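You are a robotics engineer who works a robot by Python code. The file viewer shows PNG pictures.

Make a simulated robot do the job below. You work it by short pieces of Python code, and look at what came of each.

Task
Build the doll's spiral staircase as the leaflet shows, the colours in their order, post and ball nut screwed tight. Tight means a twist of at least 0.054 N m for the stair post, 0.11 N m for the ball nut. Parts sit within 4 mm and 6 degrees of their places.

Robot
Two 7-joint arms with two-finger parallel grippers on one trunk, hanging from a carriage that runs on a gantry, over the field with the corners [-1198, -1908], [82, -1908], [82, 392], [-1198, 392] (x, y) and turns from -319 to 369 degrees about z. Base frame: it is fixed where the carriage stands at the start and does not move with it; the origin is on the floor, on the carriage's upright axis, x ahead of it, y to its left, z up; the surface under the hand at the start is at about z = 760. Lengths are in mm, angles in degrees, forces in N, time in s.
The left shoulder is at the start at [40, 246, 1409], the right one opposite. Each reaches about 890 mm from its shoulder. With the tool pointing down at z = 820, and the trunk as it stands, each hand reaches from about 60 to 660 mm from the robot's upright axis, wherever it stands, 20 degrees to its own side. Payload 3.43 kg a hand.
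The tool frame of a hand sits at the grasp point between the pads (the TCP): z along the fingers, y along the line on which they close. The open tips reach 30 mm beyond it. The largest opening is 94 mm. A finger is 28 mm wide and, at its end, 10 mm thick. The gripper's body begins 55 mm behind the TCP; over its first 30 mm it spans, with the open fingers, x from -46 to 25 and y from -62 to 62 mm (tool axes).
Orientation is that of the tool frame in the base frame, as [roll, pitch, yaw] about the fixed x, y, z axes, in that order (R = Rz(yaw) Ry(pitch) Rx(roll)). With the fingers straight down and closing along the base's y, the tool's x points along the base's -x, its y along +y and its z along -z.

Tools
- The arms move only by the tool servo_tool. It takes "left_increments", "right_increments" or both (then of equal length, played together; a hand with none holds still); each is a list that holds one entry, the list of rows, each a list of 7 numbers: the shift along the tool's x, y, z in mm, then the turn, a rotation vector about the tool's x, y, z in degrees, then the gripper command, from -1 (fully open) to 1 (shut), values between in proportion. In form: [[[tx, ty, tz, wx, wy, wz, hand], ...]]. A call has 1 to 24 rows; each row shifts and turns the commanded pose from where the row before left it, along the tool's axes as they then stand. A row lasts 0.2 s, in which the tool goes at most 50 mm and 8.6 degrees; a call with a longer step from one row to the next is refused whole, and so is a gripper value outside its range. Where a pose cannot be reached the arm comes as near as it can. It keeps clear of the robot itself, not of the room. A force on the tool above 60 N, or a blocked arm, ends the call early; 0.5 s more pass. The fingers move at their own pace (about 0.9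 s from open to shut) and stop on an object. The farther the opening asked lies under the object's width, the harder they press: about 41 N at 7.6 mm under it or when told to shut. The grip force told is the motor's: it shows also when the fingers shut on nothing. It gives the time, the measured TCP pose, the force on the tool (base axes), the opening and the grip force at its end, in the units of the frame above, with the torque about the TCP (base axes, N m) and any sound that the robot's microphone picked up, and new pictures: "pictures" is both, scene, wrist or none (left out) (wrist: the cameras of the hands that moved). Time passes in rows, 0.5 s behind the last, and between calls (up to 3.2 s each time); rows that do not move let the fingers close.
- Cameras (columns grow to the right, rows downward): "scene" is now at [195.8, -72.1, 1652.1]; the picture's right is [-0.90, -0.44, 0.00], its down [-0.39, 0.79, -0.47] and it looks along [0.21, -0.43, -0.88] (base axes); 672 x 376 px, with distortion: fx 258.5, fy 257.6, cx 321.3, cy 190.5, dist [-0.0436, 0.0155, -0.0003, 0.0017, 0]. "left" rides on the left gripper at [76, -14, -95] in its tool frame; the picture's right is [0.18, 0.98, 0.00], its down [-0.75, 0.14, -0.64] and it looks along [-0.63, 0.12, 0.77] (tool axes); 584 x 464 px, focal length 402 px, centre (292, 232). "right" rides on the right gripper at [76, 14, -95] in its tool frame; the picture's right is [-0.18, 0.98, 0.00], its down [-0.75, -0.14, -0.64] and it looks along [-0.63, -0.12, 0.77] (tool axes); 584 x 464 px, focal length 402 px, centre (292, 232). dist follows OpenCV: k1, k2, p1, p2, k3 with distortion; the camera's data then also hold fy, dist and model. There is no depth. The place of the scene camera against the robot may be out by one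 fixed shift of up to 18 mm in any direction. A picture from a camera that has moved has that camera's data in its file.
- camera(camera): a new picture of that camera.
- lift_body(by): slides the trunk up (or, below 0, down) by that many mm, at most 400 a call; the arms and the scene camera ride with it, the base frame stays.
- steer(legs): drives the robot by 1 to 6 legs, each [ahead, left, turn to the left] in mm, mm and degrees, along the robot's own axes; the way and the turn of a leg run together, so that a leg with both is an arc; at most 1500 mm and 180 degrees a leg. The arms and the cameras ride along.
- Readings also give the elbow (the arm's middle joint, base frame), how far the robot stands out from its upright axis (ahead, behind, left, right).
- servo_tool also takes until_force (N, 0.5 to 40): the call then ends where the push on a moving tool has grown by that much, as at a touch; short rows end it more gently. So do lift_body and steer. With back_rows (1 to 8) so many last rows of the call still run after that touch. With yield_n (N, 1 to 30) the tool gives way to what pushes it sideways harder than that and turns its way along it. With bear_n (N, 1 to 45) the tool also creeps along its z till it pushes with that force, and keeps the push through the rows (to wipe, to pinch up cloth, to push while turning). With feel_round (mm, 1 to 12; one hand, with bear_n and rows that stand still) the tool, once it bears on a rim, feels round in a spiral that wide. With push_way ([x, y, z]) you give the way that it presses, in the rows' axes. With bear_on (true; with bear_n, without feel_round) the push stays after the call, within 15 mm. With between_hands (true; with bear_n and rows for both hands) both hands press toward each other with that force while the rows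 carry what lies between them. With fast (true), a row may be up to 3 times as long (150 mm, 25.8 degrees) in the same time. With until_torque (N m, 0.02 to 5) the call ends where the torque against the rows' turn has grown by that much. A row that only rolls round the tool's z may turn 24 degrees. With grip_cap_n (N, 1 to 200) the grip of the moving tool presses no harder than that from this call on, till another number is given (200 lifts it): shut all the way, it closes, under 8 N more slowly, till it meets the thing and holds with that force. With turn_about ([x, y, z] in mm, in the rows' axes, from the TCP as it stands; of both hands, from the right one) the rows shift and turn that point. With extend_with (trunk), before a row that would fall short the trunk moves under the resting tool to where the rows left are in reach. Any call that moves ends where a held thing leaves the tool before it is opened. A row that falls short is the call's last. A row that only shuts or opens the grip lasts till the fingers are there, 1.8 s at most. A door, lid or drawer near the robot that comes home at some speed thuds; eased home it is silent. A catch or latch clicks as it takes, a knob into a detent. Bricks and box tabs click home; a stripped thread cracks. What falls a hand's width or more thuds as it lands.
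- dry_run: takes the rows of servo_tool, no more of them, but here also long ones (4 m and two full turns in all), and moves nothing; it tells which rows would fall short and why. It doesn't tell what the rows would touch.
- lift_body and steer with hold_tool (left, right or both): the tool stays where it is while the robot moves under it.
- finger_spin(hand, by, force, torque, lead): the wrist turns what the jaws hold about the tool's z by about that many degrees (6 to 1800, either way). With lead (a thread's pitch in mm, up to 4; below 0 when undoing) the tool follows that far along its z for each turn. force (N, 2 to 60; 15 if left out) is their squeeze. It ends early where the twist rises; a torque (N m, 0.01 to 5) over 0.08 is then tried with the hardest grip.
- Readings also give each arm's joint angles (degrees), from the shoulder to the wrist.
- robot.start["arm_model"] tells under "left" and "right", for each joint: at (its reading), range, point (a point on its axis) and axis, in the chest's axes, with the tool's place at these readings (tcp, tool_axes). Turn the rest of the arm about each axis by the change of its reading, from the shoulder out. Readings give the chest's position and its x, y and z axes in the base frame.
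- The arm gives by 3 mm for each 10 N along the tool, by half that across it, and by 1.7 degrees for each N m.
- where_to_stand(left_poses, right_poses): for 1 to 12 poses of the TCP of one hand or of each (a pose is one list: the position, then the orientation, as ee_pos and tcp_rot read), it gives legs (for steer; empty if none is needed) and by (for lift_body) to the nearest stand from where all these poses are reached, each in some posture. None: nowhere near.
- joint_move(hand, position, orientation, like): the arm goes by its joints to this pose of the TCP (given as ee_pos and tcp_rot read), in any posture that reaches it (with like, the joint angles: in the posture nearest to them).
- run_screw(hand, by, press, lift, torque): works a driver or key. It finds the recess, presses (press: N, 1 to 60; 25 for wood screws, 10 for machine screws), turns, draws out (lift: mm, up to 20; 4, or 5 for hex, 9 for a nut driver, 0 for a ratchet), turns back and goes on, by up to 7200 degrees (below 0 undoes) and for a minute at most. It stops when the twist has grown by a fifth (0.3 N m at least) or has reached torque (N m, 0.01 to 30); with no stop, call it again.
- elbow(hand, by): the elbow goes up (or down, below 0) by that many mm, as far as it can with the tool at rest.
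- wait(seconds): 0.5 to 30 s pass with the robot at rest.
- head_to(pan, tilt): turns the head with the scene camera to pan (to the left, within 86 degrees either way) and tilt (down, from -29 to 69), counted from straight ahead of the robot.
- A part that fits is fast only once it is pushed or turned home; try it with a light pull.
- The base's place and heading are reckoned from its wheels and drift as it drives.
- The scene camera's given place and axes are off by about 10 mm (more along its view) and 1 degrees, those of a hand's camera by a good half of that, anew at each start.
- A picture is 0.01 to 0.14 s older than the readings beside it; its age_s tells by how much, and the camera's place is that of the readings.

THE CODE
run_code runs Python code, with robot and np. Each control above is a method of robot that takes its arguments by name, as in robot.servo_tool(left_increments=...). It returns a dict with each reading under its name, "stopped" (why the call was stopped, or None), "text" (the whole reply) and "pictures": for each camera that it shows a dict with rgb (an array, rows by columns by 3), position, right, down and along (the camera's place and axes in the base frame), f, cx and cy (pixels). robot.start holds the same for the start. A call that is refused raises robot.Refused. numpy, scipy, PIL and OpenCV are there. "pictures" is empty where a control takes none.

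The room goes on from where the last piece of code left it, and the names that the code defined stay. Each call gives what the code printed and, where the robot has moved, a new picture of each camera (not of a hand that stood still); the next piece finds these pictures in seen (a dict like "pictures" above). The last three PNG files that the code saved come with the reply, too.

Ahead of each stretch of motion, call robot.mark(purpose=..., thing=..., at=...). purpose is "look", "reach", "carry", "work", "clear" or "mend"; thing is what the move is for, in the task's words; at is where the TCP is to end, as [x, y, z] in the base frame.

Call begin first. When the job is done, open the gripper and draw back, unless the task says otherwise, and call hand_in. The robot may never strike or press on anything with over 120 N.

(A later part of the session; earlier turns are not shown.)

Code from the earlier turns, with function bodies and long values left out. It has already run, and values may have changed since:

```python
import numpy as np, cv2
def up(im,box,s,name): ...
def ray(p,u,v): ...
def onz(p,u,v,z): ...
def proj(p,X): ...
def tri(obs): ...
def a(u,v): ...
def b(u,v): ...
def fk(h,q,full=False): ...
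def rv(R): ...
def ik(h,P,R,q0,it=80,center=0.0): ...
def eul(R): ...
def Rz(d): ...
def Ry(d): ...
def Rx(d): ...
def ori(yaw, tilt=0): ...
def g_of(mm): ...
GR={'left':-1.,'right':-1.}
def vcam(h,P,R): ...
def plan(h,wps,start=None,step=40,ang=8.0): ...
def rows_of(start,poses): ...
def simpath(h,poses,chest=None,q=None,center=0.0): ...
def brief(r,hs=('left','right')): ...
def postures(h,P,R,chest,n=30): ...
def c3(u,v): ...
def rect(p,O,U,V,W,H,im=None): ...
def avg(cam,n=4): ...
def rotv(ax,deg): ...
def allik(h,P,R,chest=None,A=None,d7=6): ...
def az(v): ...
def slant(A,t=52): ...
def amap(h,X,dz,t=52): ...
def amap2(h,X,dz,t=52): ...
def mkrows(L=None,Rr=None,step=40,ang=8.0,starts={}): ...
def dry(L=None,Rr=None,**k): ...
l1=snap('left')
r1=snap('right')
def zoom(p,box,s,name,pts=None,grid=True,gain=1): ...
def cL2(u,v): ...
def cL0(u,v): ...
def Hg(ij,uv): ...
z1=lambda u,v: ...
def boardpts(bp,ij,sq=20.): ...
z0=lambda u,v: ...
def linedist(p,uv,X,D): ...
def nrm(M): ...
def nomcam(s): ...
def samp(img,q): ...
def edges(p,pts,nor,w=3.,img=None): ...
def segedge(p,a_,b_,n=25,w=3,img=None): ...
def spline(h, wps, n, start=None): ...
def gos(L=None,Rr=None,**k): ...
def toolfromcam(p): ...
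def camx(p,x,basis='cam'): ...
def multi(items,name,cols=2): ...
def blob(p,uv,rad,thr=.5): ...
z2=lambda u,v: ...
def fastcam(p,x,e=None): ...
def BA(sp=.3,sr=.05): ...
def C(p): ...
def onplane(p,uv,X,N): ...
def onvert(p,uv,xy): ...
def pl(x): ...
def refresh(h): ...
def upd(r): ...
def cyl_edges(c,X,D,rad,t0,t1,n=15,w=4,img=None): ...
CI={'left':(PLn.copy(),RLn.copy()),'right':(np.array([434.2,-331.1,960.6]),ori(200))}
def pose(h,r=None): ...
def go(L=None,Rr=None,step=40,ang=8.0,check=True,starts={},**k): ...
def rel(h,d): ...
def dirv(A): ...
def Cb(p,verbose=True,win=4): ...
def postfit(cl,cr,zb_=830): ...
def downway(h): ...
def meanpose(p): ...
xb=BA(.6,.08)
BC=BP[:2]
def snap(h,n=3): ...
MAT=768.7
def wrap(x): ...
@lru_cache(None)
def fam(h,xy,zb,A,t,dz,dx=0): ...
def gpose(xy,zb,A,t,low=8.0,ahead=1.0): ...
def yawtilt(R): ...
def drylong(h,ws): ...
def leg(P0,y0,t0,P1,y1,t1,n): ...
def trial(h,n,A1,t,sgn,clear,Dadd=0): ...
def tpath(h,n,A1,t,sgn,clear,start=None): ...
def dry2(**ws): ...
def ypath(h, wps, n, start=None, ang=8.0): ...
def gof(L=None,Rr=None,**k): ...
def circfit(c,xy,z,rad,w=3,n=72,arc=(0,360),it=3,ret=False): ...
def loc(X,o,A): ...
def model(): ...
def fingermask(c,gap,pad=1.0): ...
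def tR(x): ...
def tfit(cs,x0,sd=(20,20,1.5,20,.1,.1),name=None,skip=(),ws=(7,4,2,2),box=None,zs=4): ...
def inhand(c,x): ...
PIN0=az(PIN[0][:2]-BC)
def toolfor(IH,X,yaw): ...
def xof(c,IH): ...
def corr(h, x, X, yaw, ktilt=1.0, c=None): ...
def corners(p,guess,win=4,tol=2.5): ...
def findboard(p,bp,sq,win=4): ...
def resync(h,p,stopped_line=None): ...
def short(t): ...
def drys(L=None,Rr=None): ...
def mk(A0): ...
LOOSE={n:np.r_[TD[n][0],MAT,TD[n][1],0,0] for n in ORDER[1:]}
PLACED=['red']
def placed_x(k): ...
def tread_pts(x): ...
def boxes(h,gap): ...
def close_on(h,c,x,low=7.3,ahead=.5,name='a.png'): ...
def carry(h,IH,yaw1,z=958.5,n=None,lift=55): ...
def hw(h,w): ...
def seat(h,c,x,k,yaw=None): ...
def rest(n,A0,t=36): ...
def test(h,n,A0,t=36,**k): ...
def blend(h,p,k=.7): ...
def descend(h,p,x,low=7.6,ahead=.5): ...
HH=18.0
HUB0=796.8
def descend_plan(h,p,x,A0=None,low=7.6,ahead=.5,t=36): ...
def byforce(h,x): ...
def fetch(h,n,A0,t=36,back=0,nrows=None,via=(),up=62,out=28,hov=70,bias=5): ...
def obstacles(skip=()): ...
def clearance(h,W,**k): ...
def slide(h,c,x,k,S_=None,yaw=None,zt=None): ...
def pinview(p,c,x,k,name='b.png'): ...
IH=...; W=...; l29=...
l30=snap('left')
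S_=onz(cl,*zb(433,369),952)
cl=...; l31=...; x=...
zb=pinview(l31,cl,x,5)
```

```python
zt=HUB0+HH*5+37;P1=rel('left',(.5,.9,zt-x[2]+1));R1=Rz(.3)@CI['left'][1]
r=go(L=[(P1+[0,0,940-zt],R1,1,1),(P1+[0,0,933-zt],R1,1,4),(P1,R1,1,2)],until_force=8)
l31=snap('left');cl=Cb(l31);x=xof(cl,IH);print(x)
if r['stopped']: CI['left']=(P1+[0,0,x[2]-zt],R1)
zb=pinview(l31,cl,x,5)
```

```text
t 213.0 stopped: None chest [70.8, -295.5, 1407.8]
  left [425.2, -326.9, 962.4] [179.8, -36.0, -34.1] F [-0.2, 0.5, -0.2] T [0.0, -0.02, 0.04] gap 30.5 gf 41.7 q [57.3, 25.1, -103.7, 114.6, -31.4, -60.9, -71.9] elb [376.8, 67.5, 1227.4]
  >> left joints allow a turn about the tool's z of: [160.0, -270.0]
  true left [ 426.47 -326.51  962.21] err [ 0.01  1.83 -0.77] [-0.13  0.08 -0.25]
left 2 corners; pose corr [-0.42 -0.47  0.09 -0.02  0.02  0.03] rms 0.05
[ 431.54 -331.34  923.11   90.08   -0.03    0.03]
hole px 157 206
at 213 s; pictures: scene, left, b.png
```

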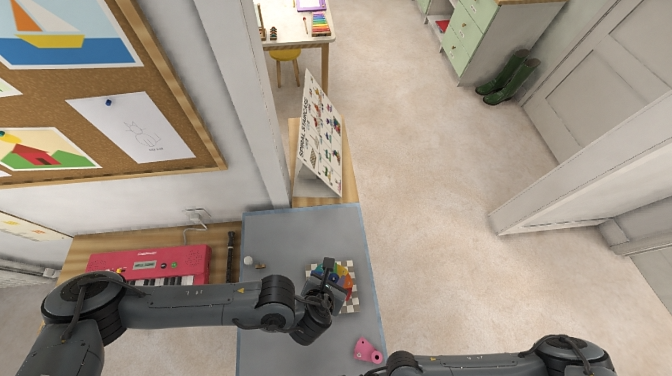

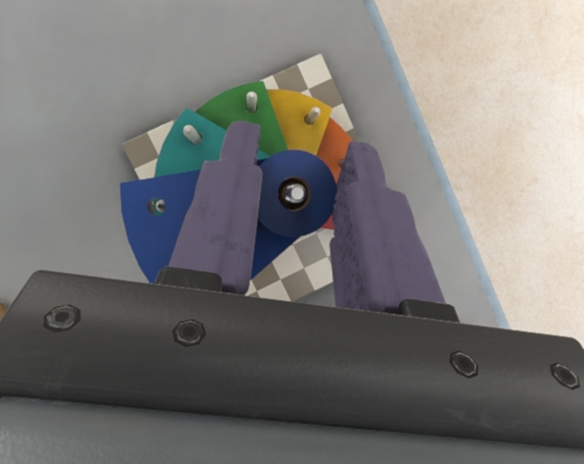

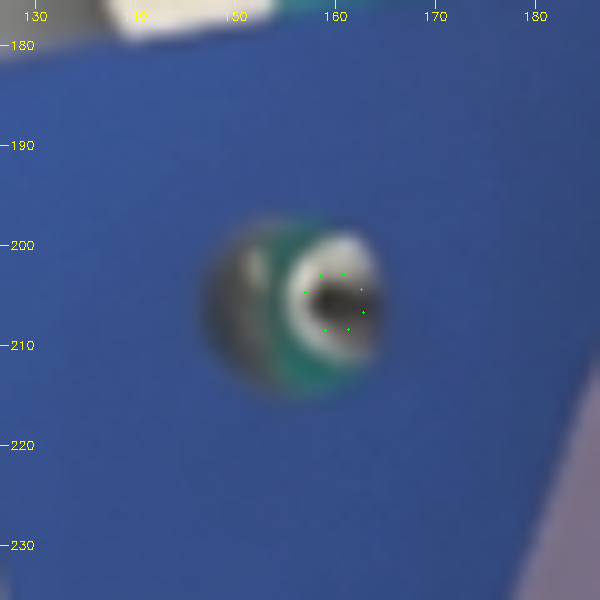

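```python
l32,cl,x=seat('left',cl,byforce('left',x),5,yaw=90.15)
if abs(x[2]-(HUB0+HH*5))<1.5:
    PLACED.append('blue');blend('left',l32,.7)
    r30=snap('right');cr=C(r30);xp=tfit((cr,69),LOOSE['purple'],sd=(9,9,2,9,.1,.1),name='a.png');inhand(cr,xp);LOOSE['purple']=xp;blend('right',r30)
    CI['right']=(CI['right'][0],nrm(CI['right'][1]+2*r30['T'][1]))
c1_=C(l1);B_,e=tri([(c1_,*z0(1066,1058)),(Cb(r1,False),*z1(619,1049))]);print(B_,e,'dia',38.2/402.2*((B_-c1_['position'])@c1_['along']),'neck',onz(c1_,*z0(1058,970),MAT),np.linalg.norm(onz(c1_,*z0(990,970),MAT+5)-onz(c1_,*z0(1127,970),MAT+5)))
for yaw in (180,135,90,45,0): print(yaw,allik('left',(542,-60,812),ori(yaw))[:1,:8],allik('left',(*BC,985),ori(yaw))[:1,:8])
```

```text
t 216.0 stopped: stopped in row 12 (left hand): the force on the tool changed by as much as was asked; the commanded pose now lies on the row's line, as far along as the tool got chest [70.8, -295.3, 1407.7]
  left [426.0, -327.2, 926.3] [179.9, -36.0, -34.1] F [0.3, 1.8, 0.9] T [0.05, -0.02, 0.02] gap 30.5 gf 40.6 q [58.3, 23.2, -111.2, 109.7, -19.6, -58.6, -77.3] elb [377.4, 58.2, 1227.8]
  >> left joints allow a turn about the tool's z of: [150.0, -260.0]
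  >> stopped in row 12 (left hand): the force on the tool changed by as much as was asked; the commanded pose now lies on the row's line, as far along as the tool got
  true left [ 427.28 -326.17  927.5 ] err [0.87 2.1  2.83] [ 0.02  0.14 -0.24]
few corners 1
[ 432.78 -330.76  887.6    90.12    0.1     0.  ] expected z 886.8
tread [ 141.7  -267.31  768.86  126.16    0.     -0.01] inl 184 / 190 med 0.12
 corner rel. hub (along,right,up) [ 0.03  2.13 59.61]
[541.96 -62.22 792.72] [0.4, 0.4] dia 28.24143119513047 neck [542.36 -62.32 768.7 ] 21.097387778722894
180 [[  63.51   28.86 -110.14   68.26  -51.07  -10.    -50.31   32.93]] [[  88.14   -0.69 -117.14   96.93  -63.24   -5.      6.43   20.76]]
135 [[  63.5    28.86 -110.12   68.24  -51.08  -10.    -95.33   32.92]] [[  88.14   -0.69 -117.13   96.92  -63.24   -5.    -38.58   20.76]]
90 [[  63.51   28.86 -110.14   68.26  -51.07  -10.   -140.31   31.69]] [[  88.14   -0.69 -117.14   96.93  -63.24   -5.    -83.57   20.76]]
45 [[ 14.33   9.25  -5.96  68.11 -51.65 -76.66  99.    32.25]] [[  88.14   -0.69 -117.13   96.92  -63.24   -5.   -128.58   20.76]]
0 [[  63.51   28.86 -110.14   68.26  -51.07  -10.    129.69   32.93]] [[ 102.53  -10.69 -134.04   99.99  -42.55    5.   -162.6     9.4 ]]
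at 216 s; pictures: scene, left, a.png
```

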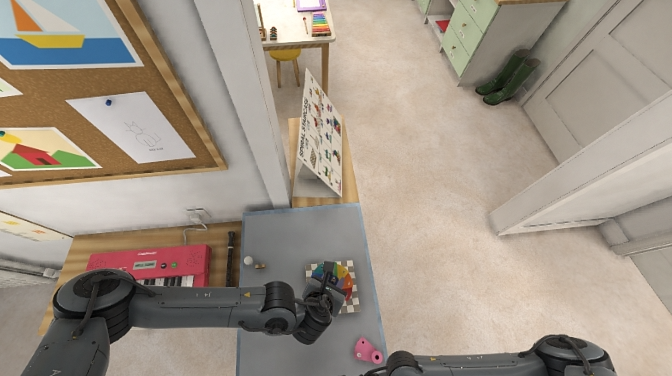

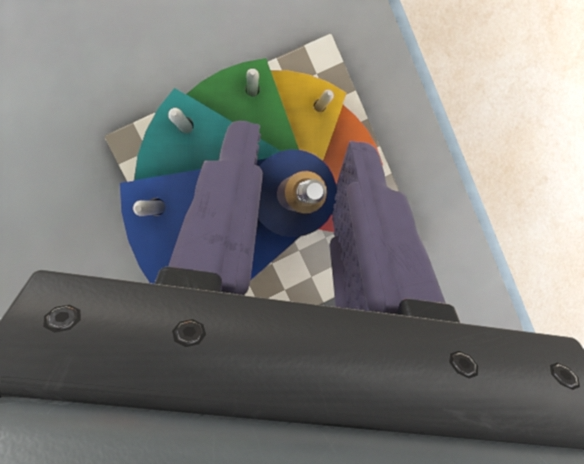

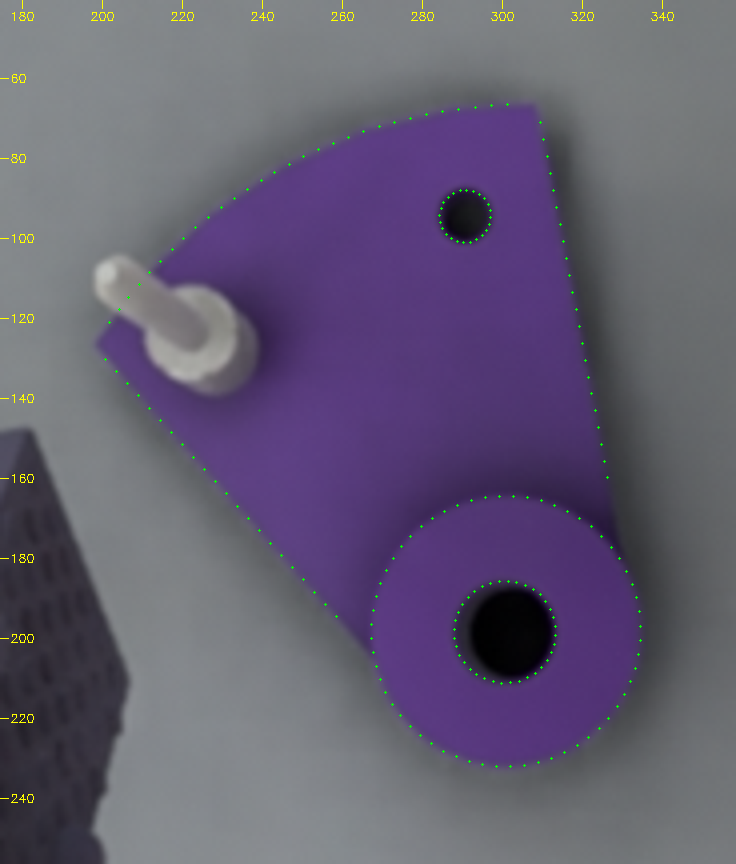

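```python
P0,R0_=CI['left'];y0,t0=yawtilt(R0_);Pa=P0-62*R0_[:,2]+[0,0,6]
Lw=[(P0,R0_,g_of(40))]+ypath('left',[(Pa,y0,t0,g_of(41)),(Pa+[-8,22,14],y0+5,t0+2,g_of(44)),((450,-185,985),y0+45,-18,g_of(55)),((542,-62,875),235,0,g_of(60))],18,start=(P0,y0,t0,g_of(40)))
clearance('left',Lw)
Rd=descend_plan('right',r30,xp);clearance('right',Rd)
Rw=[(*CI['right'],GR['right'])]*(len(Lw)-len(Rd))+Rd
print(drys(Lw,Rw))
ll=[(P,R) for P,R,g in Lw[::-1][::2][::-1]]
print(dry2(left=ll+[((542,-62,806),ori(235)),((542,-62,900),ori(235)),((470,-240,1010),ori(235)),((*BC,1005),ori(235)),((*BC,980),ori(235)),((*BC,980),ori(150)),((*BC,980),ori(60))]))
```

```text
left close: {('post', 'tip+1'): (9.2, 1), ('post', 'fing+1'): (9.2, 1), ('post', 'tip-1'): (9.4, 1), ('post', 'fing-1'): (9.4, 1), ('teal', 'tip+1'): (8.0, 1), ('teal', 'tip-1'): (8.1, 1), ('blue', 'tip+1'): (0.0, 1), ('blue', 'fing+1'): (10.4, 1), ('blue', 'tip-1'): (0.0, 1), ('blue', 'fing-1'): (6.6, 1), ('teal', 'fing-1'): (10.9, 1)}
right close: {('purple', 'tip+1'): (3.7, 7), ('purple', 'tip-1'): (5.3, 5)}
every row is in reach
every row is in reach
at 216 s; pictures: scene
```

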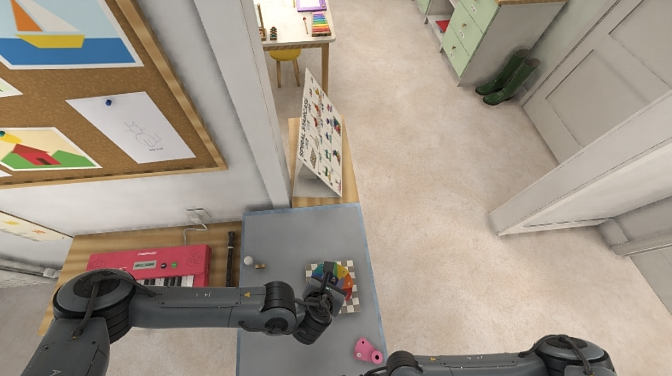

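```python
robot.mark(purpose="reach",thing="purple tread",at=Rd[-1][0].round(1).tolist())
r=gos(Lw,Rw)
r31=snap('right');cr=C(r31)
x=tfit((cr,41),xp,sd=(3,3,2,1,.1,.1));inhand(cr,x)
r32,cr,x,IH=close_on('right',cr,x)
del LOOSE['purple'];blend('right',r32,.5)
W=carry('right',IH,PIN0+260,z=960);clearance('right',W,held=IH,thr=25);print(len(W),drys(Rr=W))
```

```text
t 221.3 stopped: None chest [68.8, -296.0, 1407.6]
  left [543.3, -64.8, 874.2] [-179.9, 0.0, 54.7] F [0.0, -0.1, 0.1] T [-0.03, -0.04, 0.0] gap 58.4 gf 0.0 q [10.1, -0.9, 6.3, 82.0, -42.6, -92.9, -89.2] elb [199.5, -52.2, 1079.7]
  right [144.0, -273.2, 806.5] [179.6, -36.2, 108.2] F [0.4, -0.3, -1.0] T [-0.04, -0.04, 0.0] gap 41.3 gf 0.0 q [24.2, 31.9, -105.1, 103.8, -17.1, -28.7, -165.8] elb [230.5, -691.8, 1130.7]
  >> left joints allow a turn about the tool's z of: [120.0, -360.0]
  >> right joints allow a turn about the tool's z of: [340.0, -30.0]
  true left [543.34 -65.68 872.54] err [ 1.34 -3.68 -2.46] [-0.03  0.19 -0.27]
  true right [ 143.86 -274.05  809.21] err [ 0.56  0.85 -0.59] [ 0.1  -0.2   0.09]
tread [ 140.94 -267.93  768.7   126.09    0.04    0.  ] inl 167 / 170 med 0.15
 corner rel. hub (along,right,up) [0.22 1.24 6.79]
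t 222.1 stopped: None chest [69.0, -295.9, 1407.5]
  right [144.1, -274.8, 807.8] [179.6, -36.2, 108.3] F [0.2, 0.3, 0.4] T [0.0, 0.02, -0.01] gap 31.1 gf 40.9 q [24.2, 32.2, -105.1, 103.9, -16.9, -28.6, -166.0] elb [230.4, -695.9, 1131.1]
  >> right joints allow a turn about the tool's z of: [340.0, -30.0]
  true right [ 144.29 -274.95  807.68] err [ 1.76  0.79 -2.53] [ 0.16 -0.35  0.21]
tread [ 141.89 -267.62  768.8   127.04    0.09    0.03] inl 142 / 146 med 0.16
 corner rel. hub (along,right,up) [-1.06  0.15  6.58]
right close: {('post', 'held'): (8.6, 19), ('post', 'tip+1'): (16.3, 19), ('post', 'tip-1'): (18.9, 19), ('blue', 'held'): (24.2, 19)}
19 every row is in reach
at 222 s; pictures: scene, right, left, a.png
```

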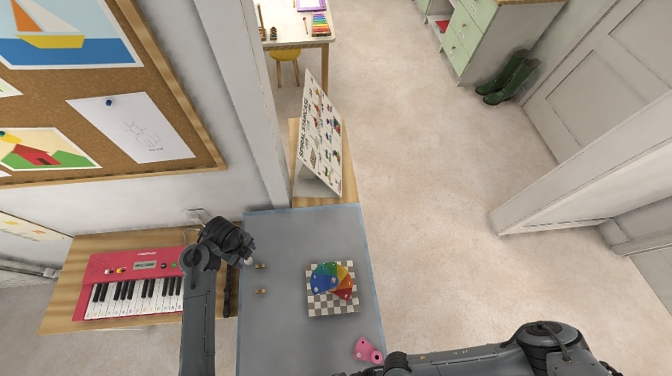

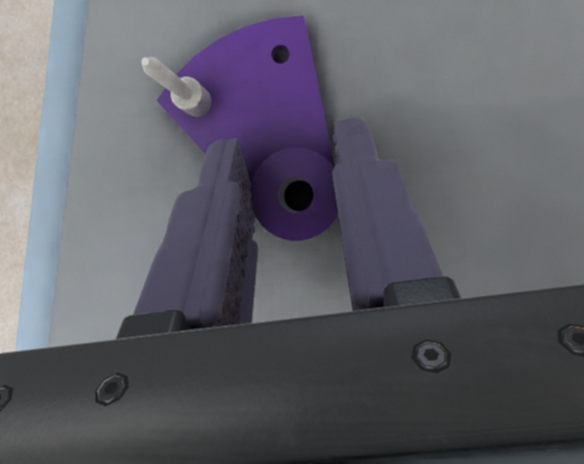

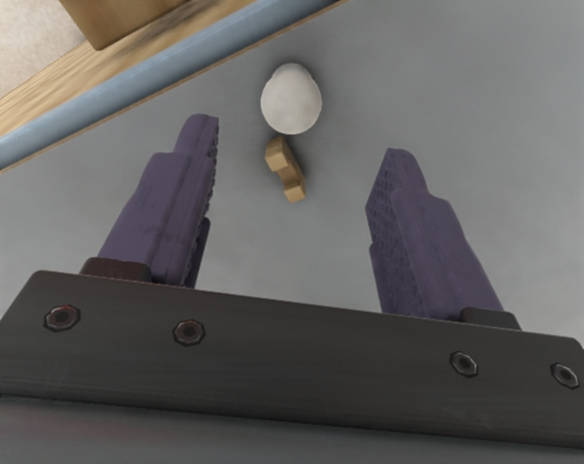

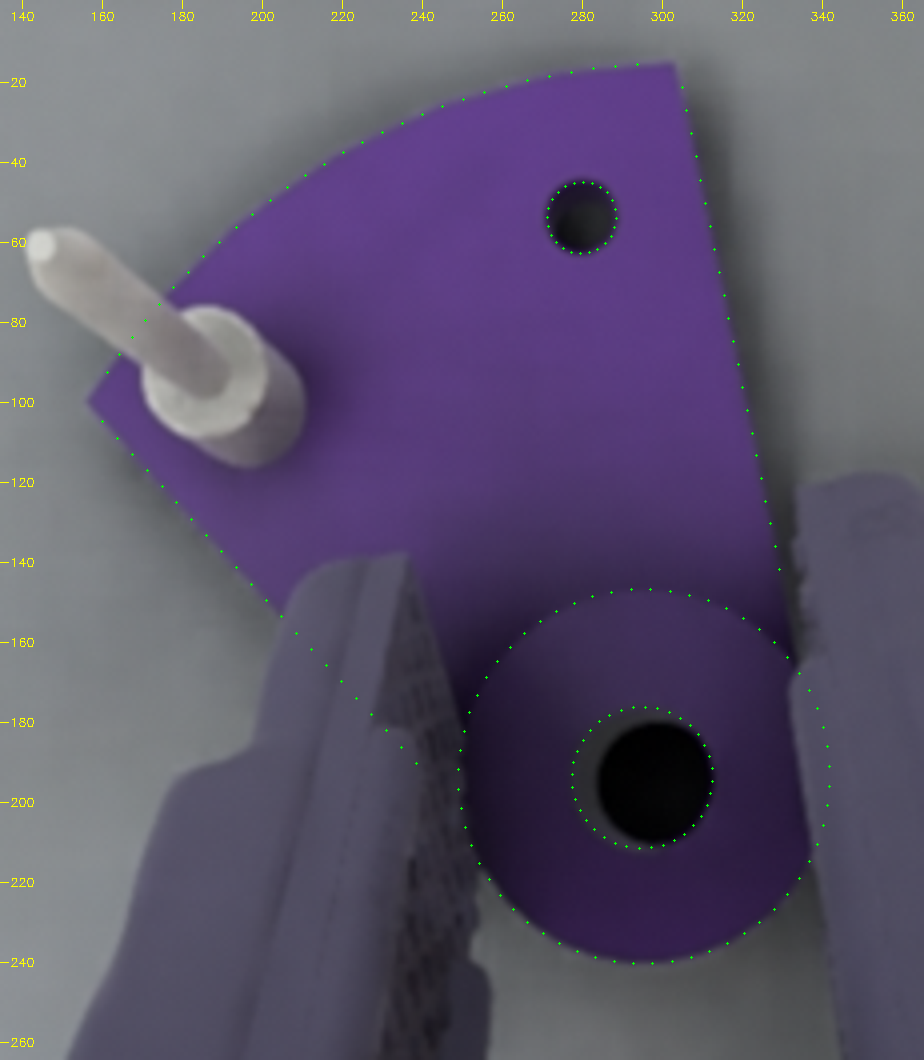

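```python
robot.mark(purpose="carry",thing="purple tread",at=W[-1][0].round(1).tolist())
r=gos(Rr=W)
r33=snap('right');cr=Cb(r33);print(xof(cr,IH))
x33=tfit((cr,30.6),xof(cr,IH),sd=(2,2,1.5,2,1,1))
ma=multi([(r32,(120,0,360,250),3,None,True,1.5),(r33,(120,0,360,250),3,None,True,1.2)],'a.png',cols=2)
zb=zoom(r33,(265,165,330,225),12,'b.png',proj(cr,[np.r_[BC,952]+2.1*dirv(a_) for a_ in range(0,360,30)]))
```

```text
t 226.3 stopped: None chest [68.9, -295.9, 1407.5]
  right [431.8, -338.5, 999.2] [179.6, -36.2, 111.2] F [-0.3, -0.2, 0.0] T [-0.01, 0.0, -0.01] gap 31.1 gf 41.0 q [58.5, 40.0, -84.0, 106.5, -58.2, 0.8, -142.9] elb [352.1, -735.3, 1261.0]
  >> right joints allow a turn about the tool's z of: [320.0, -30.0]
  true right [ 432.3  -337.96 1000.25] err [-2.23 -0.03  1.31] [ 0.02 -0.1  -0.15]
few corners 0
[ 429.41 -331.08  960.79  129.91    0.03   -0.03]
tread [ 429.28 -331.01  960.29  129.82    0.23    0.22] inl 130 / 154 med 0.21
at 226 s; pictures: scene, right, a.png, b.png
```

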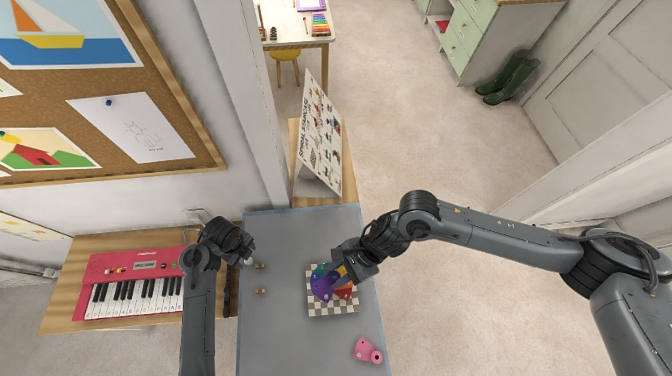

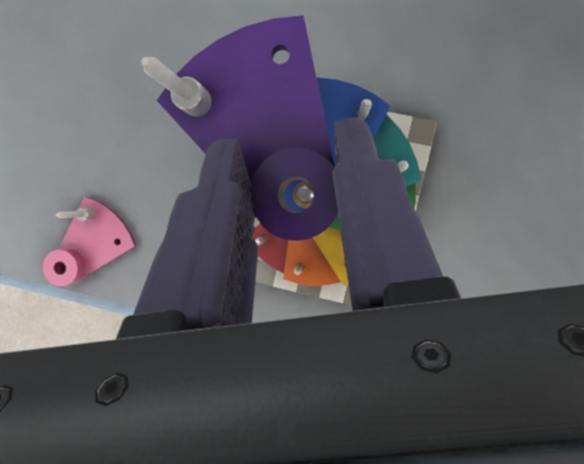

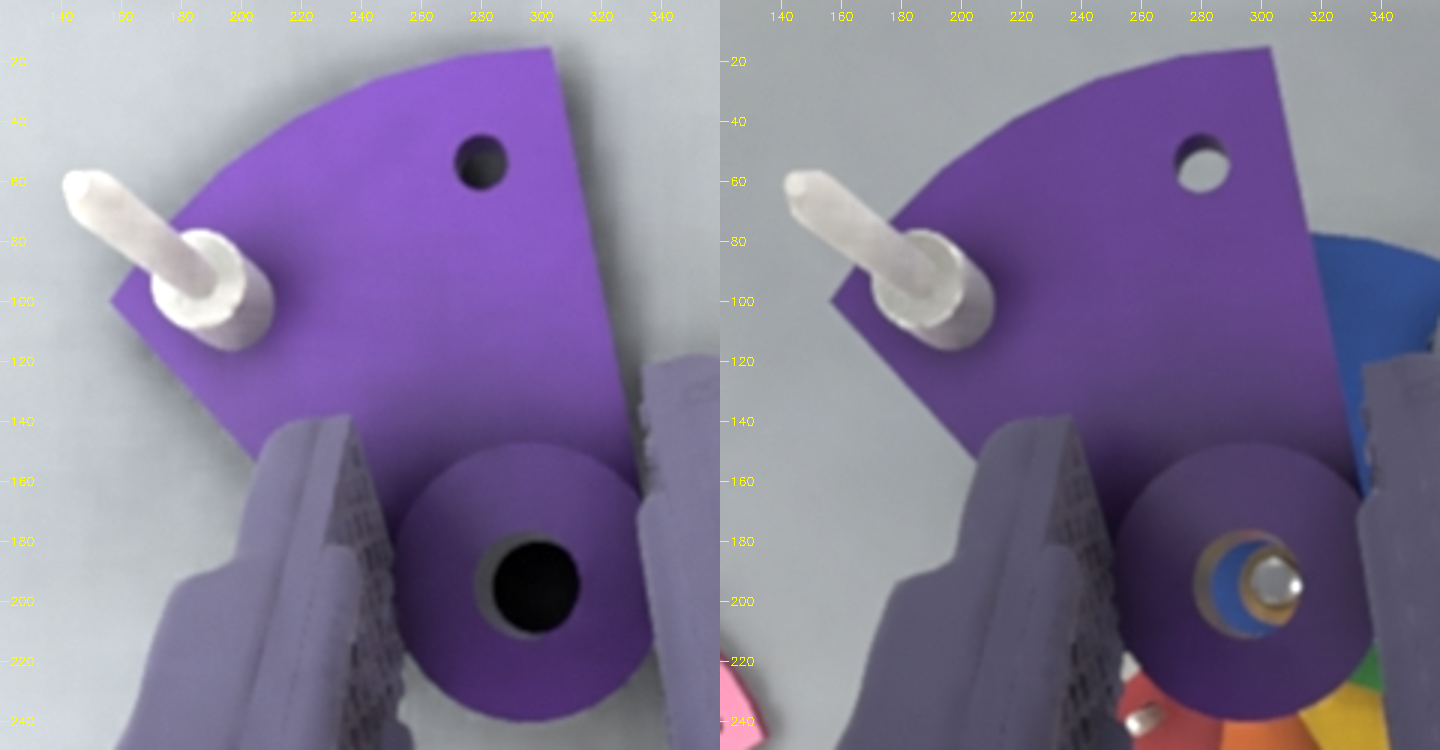

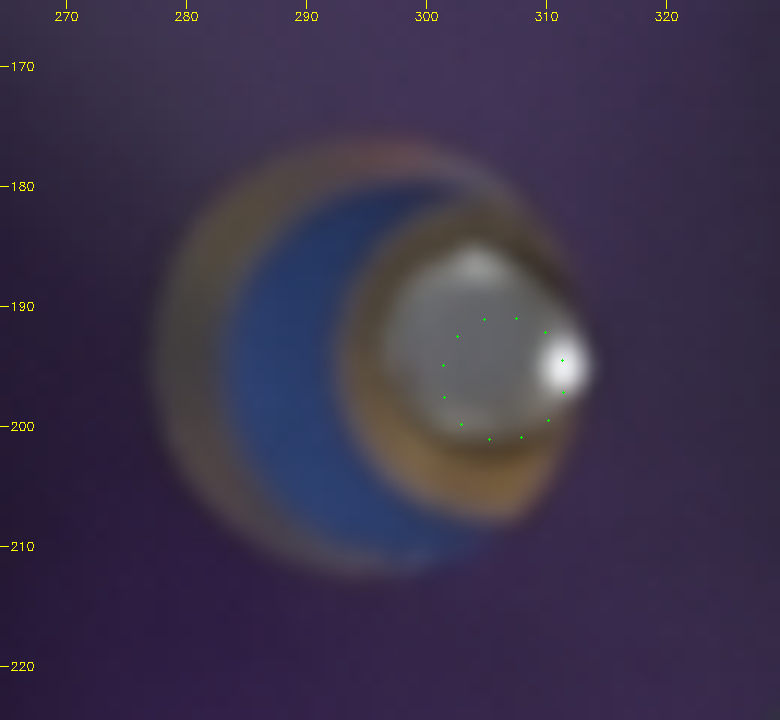

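```python
def Cs(p,uv):
    c=C(p);d=np.r_[BC,952]-onz(c,*uv,952);print('stud shift',d);return fastcam(p,xb[:6] if p['h']=='left' else xb[6:12],np.r_[d,0,0,0])
cr=Cs(r33,zb(470,342));x=xof(cr,IH);print(x)
r34,cr,x=slide('right',cr,x,6,yaw=130.1)
za=zoom(r34,(265,165,330,225),12,'a.png',proj(cr,[np.r_[BC,952]+2.1*dirv(a_) for a_ in range(0,360,30)]));zb=pinview(r34,cr,x,6)
```

```text
stud shift [ 1.36 -0.96  0.  ]
[ 430.77 -332.03  960.79  129.91    0.03   -0.03]
t 227.6 stopped: None chest [69.0, -295.9, 1407.5]
  right [433.2, -337.7, 980.9] [179.4, -36.0, 111.7] F [-0.1, -0.4, 0.1] T [-0.01, 0.02, 0.04] gap 31.1 gf 40.7 q [57.2, 38.9, -85.1, 103.8, -56.8, 0.7, -145.6] elb [350.1, -726.4, 1259.3]
  >> right joints allow a turn about the tool's z of: [320.0, -30.0]
  true right [ 434.54 -336.44  981.33] err [-0.95  0.42  1.37] [ 0.18 -0.16  0.03]
few corners 0
[ 431.27 -329.93  942.17  130.28    0.03   -0.16]
hole px 280 56
at 228 s; pictures: scene, right, a.png, b.png
```

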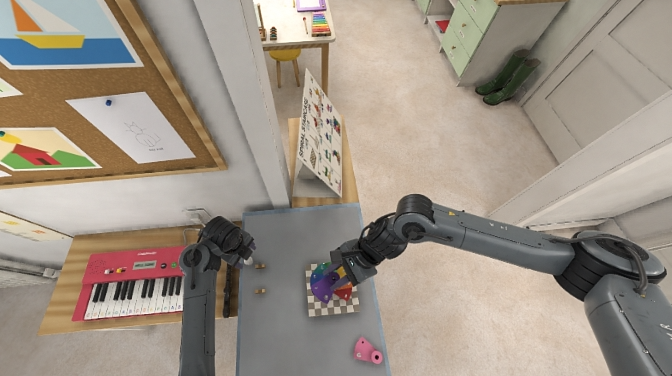

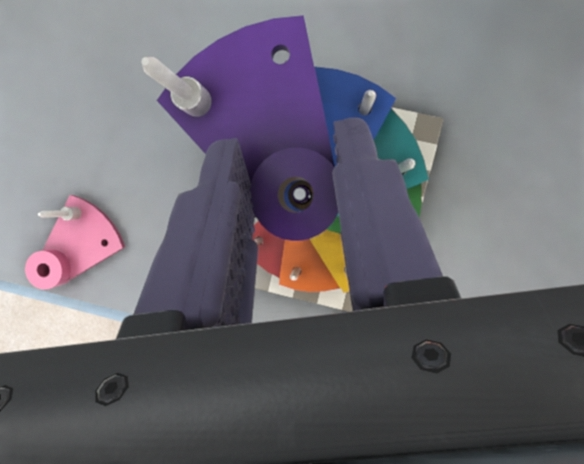

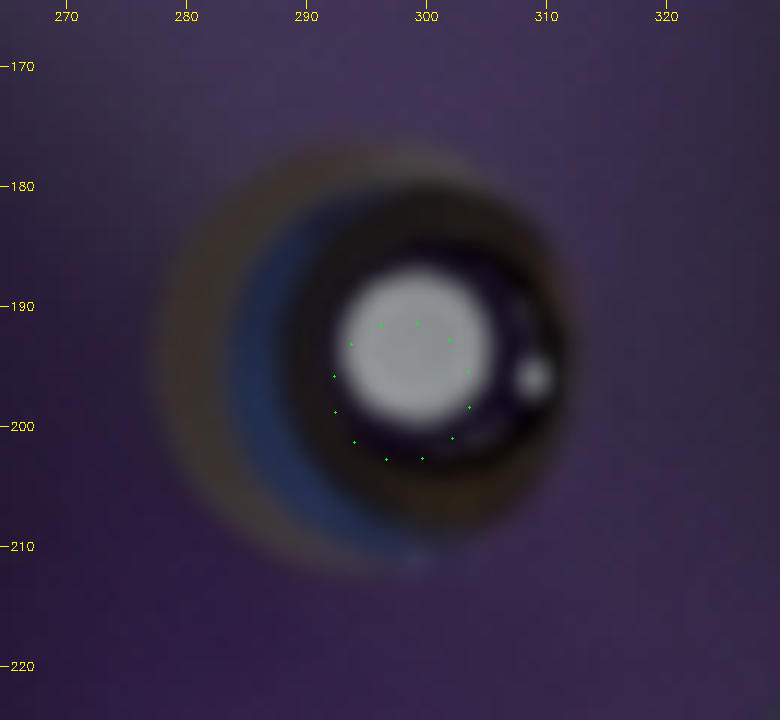

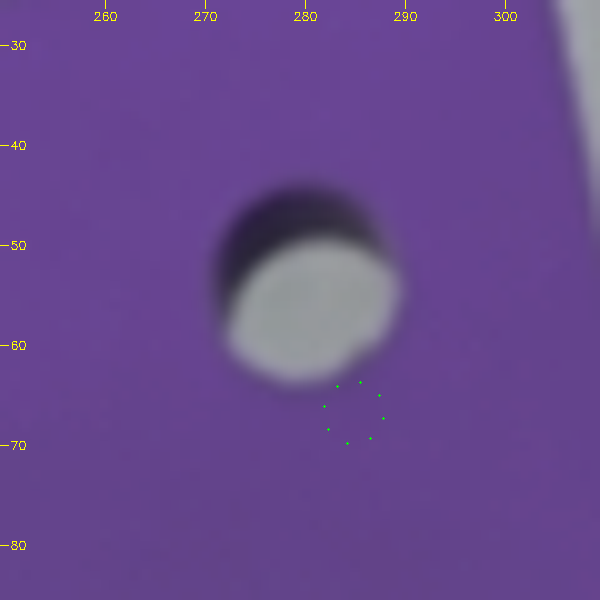

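```python
cr=Cs(r34,za(415,346));x=xof(cr,IH);print(x)
print('blue heading',az(onz(cr,395,98.5,HUB0+HH*5+5)[:2]-BC)+29.2)
r35,cr,x=seat('right',cr,np.r_[BC+(x[:2]-BC)*.8,x[2:]],6,yaw=130.1)
```

```text
stud shift [-0.09 -1.42  0.  ]
[ 431.17 -331.35  942.17  130.28    0.03   -0.16]
blue heading 90.17630204170912
t 230.7 stopped: stopped in row 12 (right hand): the force on the tool changed by as much as was asked; the commanded pose now lies on the row's line, as far along as the tool got chest [69.0, -296.2, 1407.5]
  right [434.5, -336.6, 944.4] [179.7, -35.9, 111.1] F [1.2, -3.1, 0.1] T [-0.08, 0.02, -0.02] gap 31.1 gf 41.4 q [54.6, 37.0, -87.0, 98.6, -53.9, 0.0, -149.5] elb [347.5, -719.1, 1241.0]
  >> right joints allow a turn about the tool's z of: [330.0, -50.0]
  >> stopped in row 12 (right hand): the force on the tool changed by as much as was asked; the commanded pose now lies on the row's line, as far along as the tool got
  true right [ 433.61 -335.81  944.1 ] err [-2.45  0.61  3.51] [-0.07 -0.08 -0.27]
few corners 0
[ 431.39 -329.2   905.29  129.83   -0.19    0.02] expected z 904.8
at 231 s; pictures: scene, right
```

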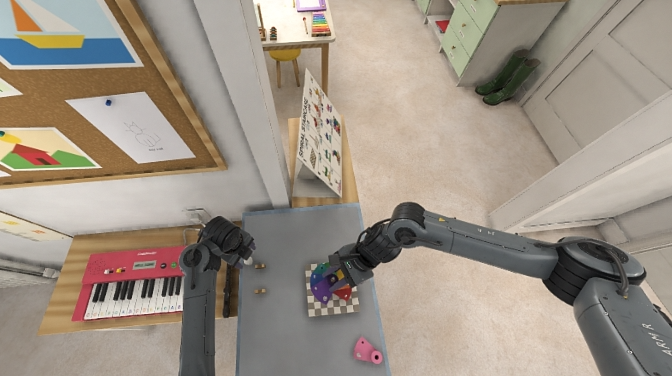

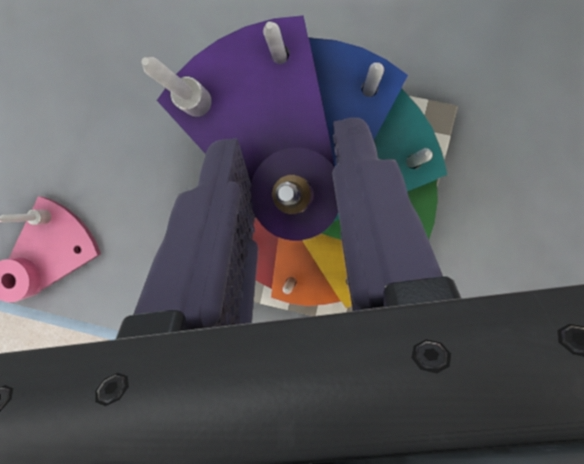

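```python
PLACED.append('purple');blend('right',r35,.6)
for A0 in (0,10,20,30): W=test('right','pink',A0,via=[((330,-420,965),.45)],hov=50,out=5,up=55)
W=fetch('right','pink',20,via=[((330,-420,965),.45)],hov=50,out=5,up=55);clearance('right',W);print(drys(Rr=W))
```

```text
pink 0 fetch rows 10 every row is in reach
pink 10 fetch rows 10 every row is in reach
pink 20 fetch rows 9 every row is in reach
pink 30 fetch rows 8 every row is in reach
right close: {('post', 'tip+1'): (10.2, 1), ('post', 'fing+1'): (10.9, 1), ('post', 'tip-1'): (8.4, 1), ('post', 'fing-1'): (9.1, 1), ('blue', 'tip+1'): (6.7, 1), ('blue', 'tip-1'): (6.6, 1), ('purple', 'tip+1'): (0.2, 1), ('purple', 'fing+1'): (9.8, 1), ('purple', 'tip-1'): (0.0, 1), ('purple', 'fing-1'): (9.1, 1)}
every row is in reach
at 231 s; pictures: scene
```

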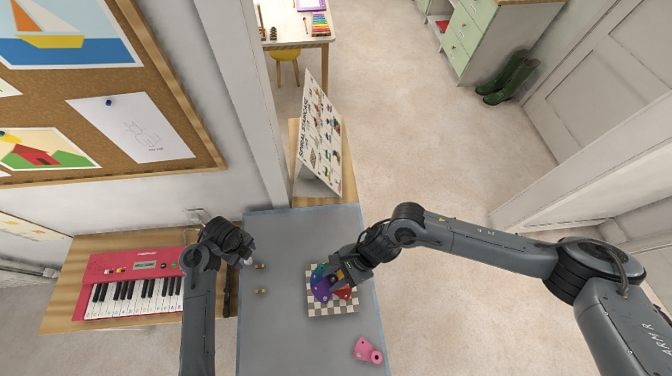

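```python
robot.mark(purpose="reach",thing="pink tread",at=gpose(LOOSE['pink'][:2],MAT,20,36)[0].round(1).tolist())
r=gos(Rr=W)
r36=snap('right');cr=C(r36)
x=tfit((cr,70),LOOSE['pink'],sd=(3,3,2,1,.1,.1),name='a.png');inhand(cr,x);
```

```text
t 235.2 stopped: None chest [69.1, -296.0, 1407.9]
  right [217.7, -441.6, 857.0] [179.8, -36.1, 20.0] F [0.4, -0.4, 0.1] T [-0.03, 0.02, -0.03] gap 69.5 gf 0.0 q [-4.8, 48.2, -95.6, 117.5, 60.0, -37.8, -158.3] elb [90.9, -776.8, 1160.2]
  >> right joints allow a turn about the tool's z of: [360.0, -20.0]
  true right [ 218.68 -442.2   858.06] err [ 1.13 -1.47 -1.02] [-0.02 -0.03 -0.07]
tread [ 226.08 -438.34  769.48   57.92    0.01    0.01] inl 178 / 185 med 0.11
 corner rel. hub (along,right,up) [-2.13  0.72 55.67]
at 235 s; pictures: scene, right, a.png
```

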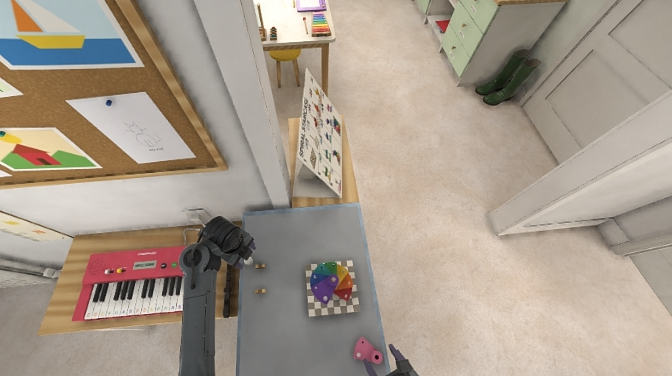

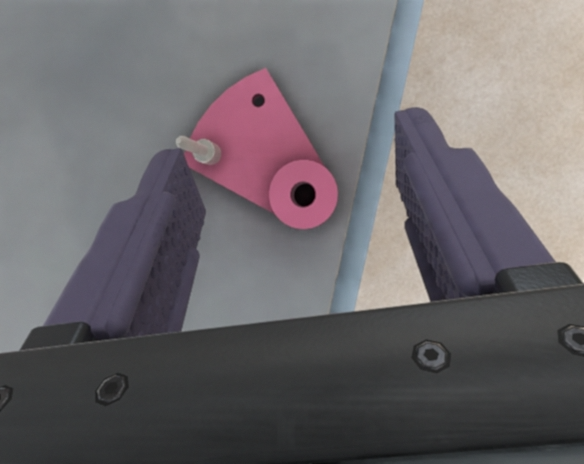

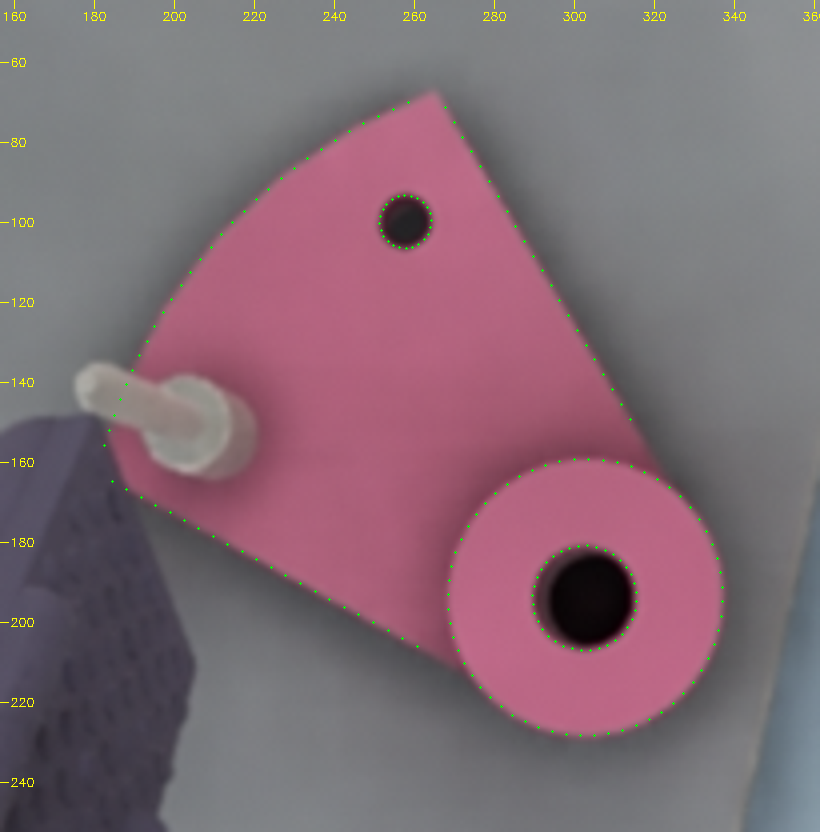

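```python
LOOSE['pink']=x
r37,cr,x=descend('right',r36,x,low=7.9)
r38,cr,x,IH=close_on('right',cr,x,low=7.5)
del LOOSE['pink'];blend('right',r38,.5)
W=carry('right',IH,PIN0+300,z=963);clearance('right',W,held=IH,thr=25);print(len(W),drys(Rr=W))
```

```text
right close: {('pink', 'tip+1'): (4.0, 5), ('pink', 'tip-1'): (3.7, 7)}
t 237.1 stopped: None chest [69.0, -295.9, 1407.9]
  right [219.7, -441.2, 811.9] [179.9, -36.1, 20.0] F [0.1, -0.3, -0.7] T [0.0, 0.01, 0.01] gap 40.6 gf 0.1 q [-4.2, 45.2, -94.6, 107.9, 54.4, -35.1, -150.6] elb [94.5, -760.0, 1145.8]
  >> right joints allow a turn about the tool's z of: [360.0, -30.0]
  true right [ 219.98 -441.39  811.78] err [ 0.69 -1.07  1.56] [ 0.02 -0.05 -0.1 ]
tread [ 226.32 -437.78  769.36   57.99    0.03   -0.02] inl 169 / 173 med 0.14
 corner rel. hub (along,right,up) [-0.78  1.1  10.11]
t 237.8 stopped: None chest [69.0, -295.9, 1407.9]
  right [220.2, -440.1, 808.8] [179.9, -36.1, 20.0] F [0.0, -0.4, 1.2] T [0.0, -0.04, 0.05] gap 30.7 gf 41.3 q [-4.2, 44.9, -94.6, 107.5, 54.2, -35.0, -150.4] elb [93.3, -760.3, 1148.4]
  >> right joints allow a turn about the tool's z of: [360.0, -30.0]
  true right [ 219.48 -441.29  809.67] err [ 0.29 -1.88  1.54] [-0.07 -0.01  0.01]
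tread [ 226.6  -438.14  768.71   58.3     0.05   -0.06] inl 143 / 148 med 0.17
 corner rel. hub (along,right,up) [-0.73  0.12  8.15]
right close: {('purple', 'held'): (9.2, 21), ('post', 'tip+1'): (20.1, 21), ('post', 'held'): (11.4, 21), ('post', 'tip-1'): (22.7, 21)}
21 every row is in reach
at 238 s; pictures: scene, right, a.png
```

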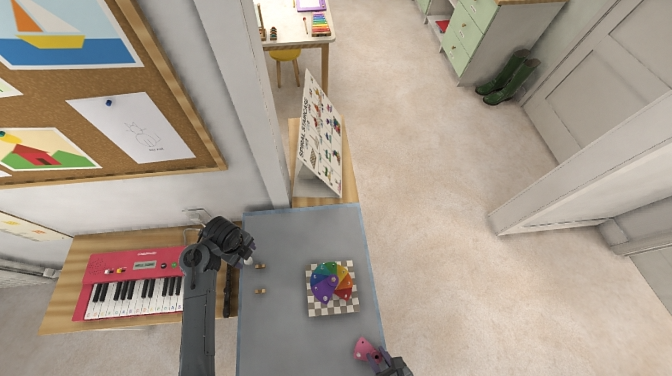

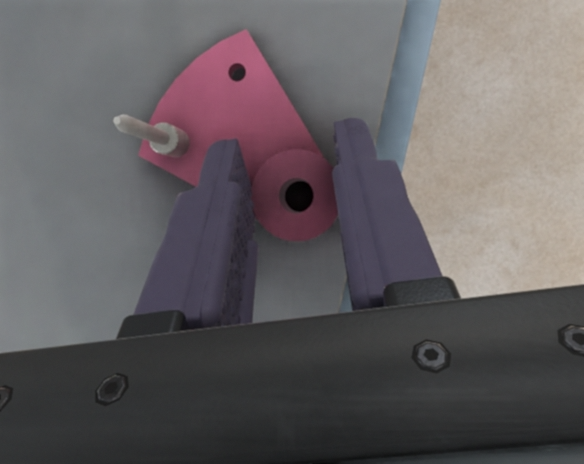

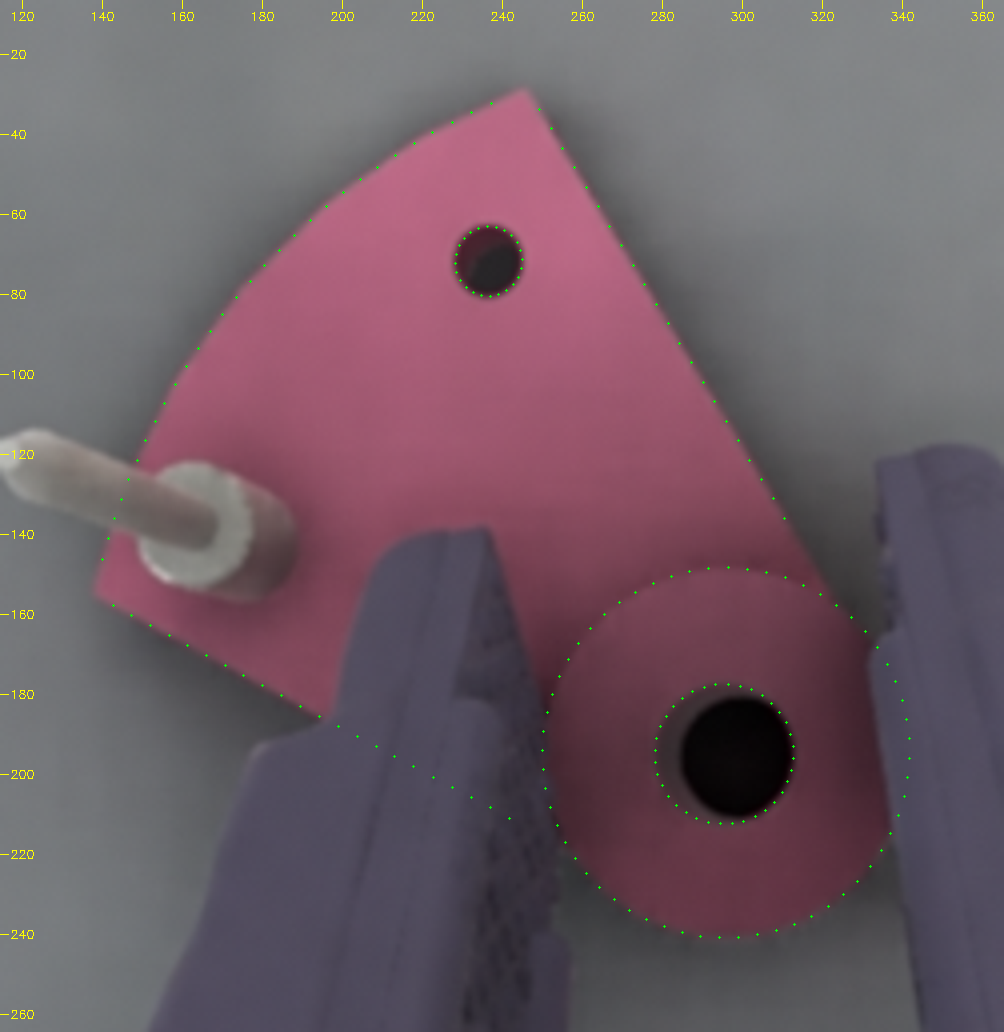

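```python
off=np.interp(np.arange(len(W)),[6,13,18,20],[0,6,5,0]);W=[(P+[0,0,o],R,g) for (P,R,g),o in zip(W,off)]
robot.mark(purpose="carry",thing="pink tread",at=W[-1][0].round(1).tolist())
r=gos(Rr=W)
r39=snap('right');cr=Cb(r39);x=xof(cr,IH);print(x)
ma=multi([(r38,(105,10,355,260),3,None,True,1.3),(r39,(105,10,355,260),3,None,True,1.1)],'a.png',cols=2)
zb=zoom(r39,(265,165,330,225),12,'b.png',proj(cr,[np.r_[BC,952]+2.1*dirv(a_) for a_ in range(0,360,30)]))
```

```text
t 242.5 stopped: None chest [69.0, -295.9, 1407.1]
  right [437.7, -335.5, 1003.6] [-179.6, -35.9, 131.7] F [0.1, 0.9, 0.0] T [-0.01, 0.01, -0.02] gap 30.7 gf 41.6 q [65.4, 31.2, -87.8, 95.8, -68.9, 11.8, -160.0] elb [390.6, -686.6, 1283.6]
  >> right joints allow a turn about the tool's z of: [330.0, -40.0]
  true right [ 436.92 -336.14 1004.49] err [ 0.19 -0.    0.97] [-0.48  0.16  0.21]
few corners 0
[ 432.29 -330.8   963.5   170.24   -0.42    0.17]
at 242 s; pictures: scene, right, a.png, b.png
```

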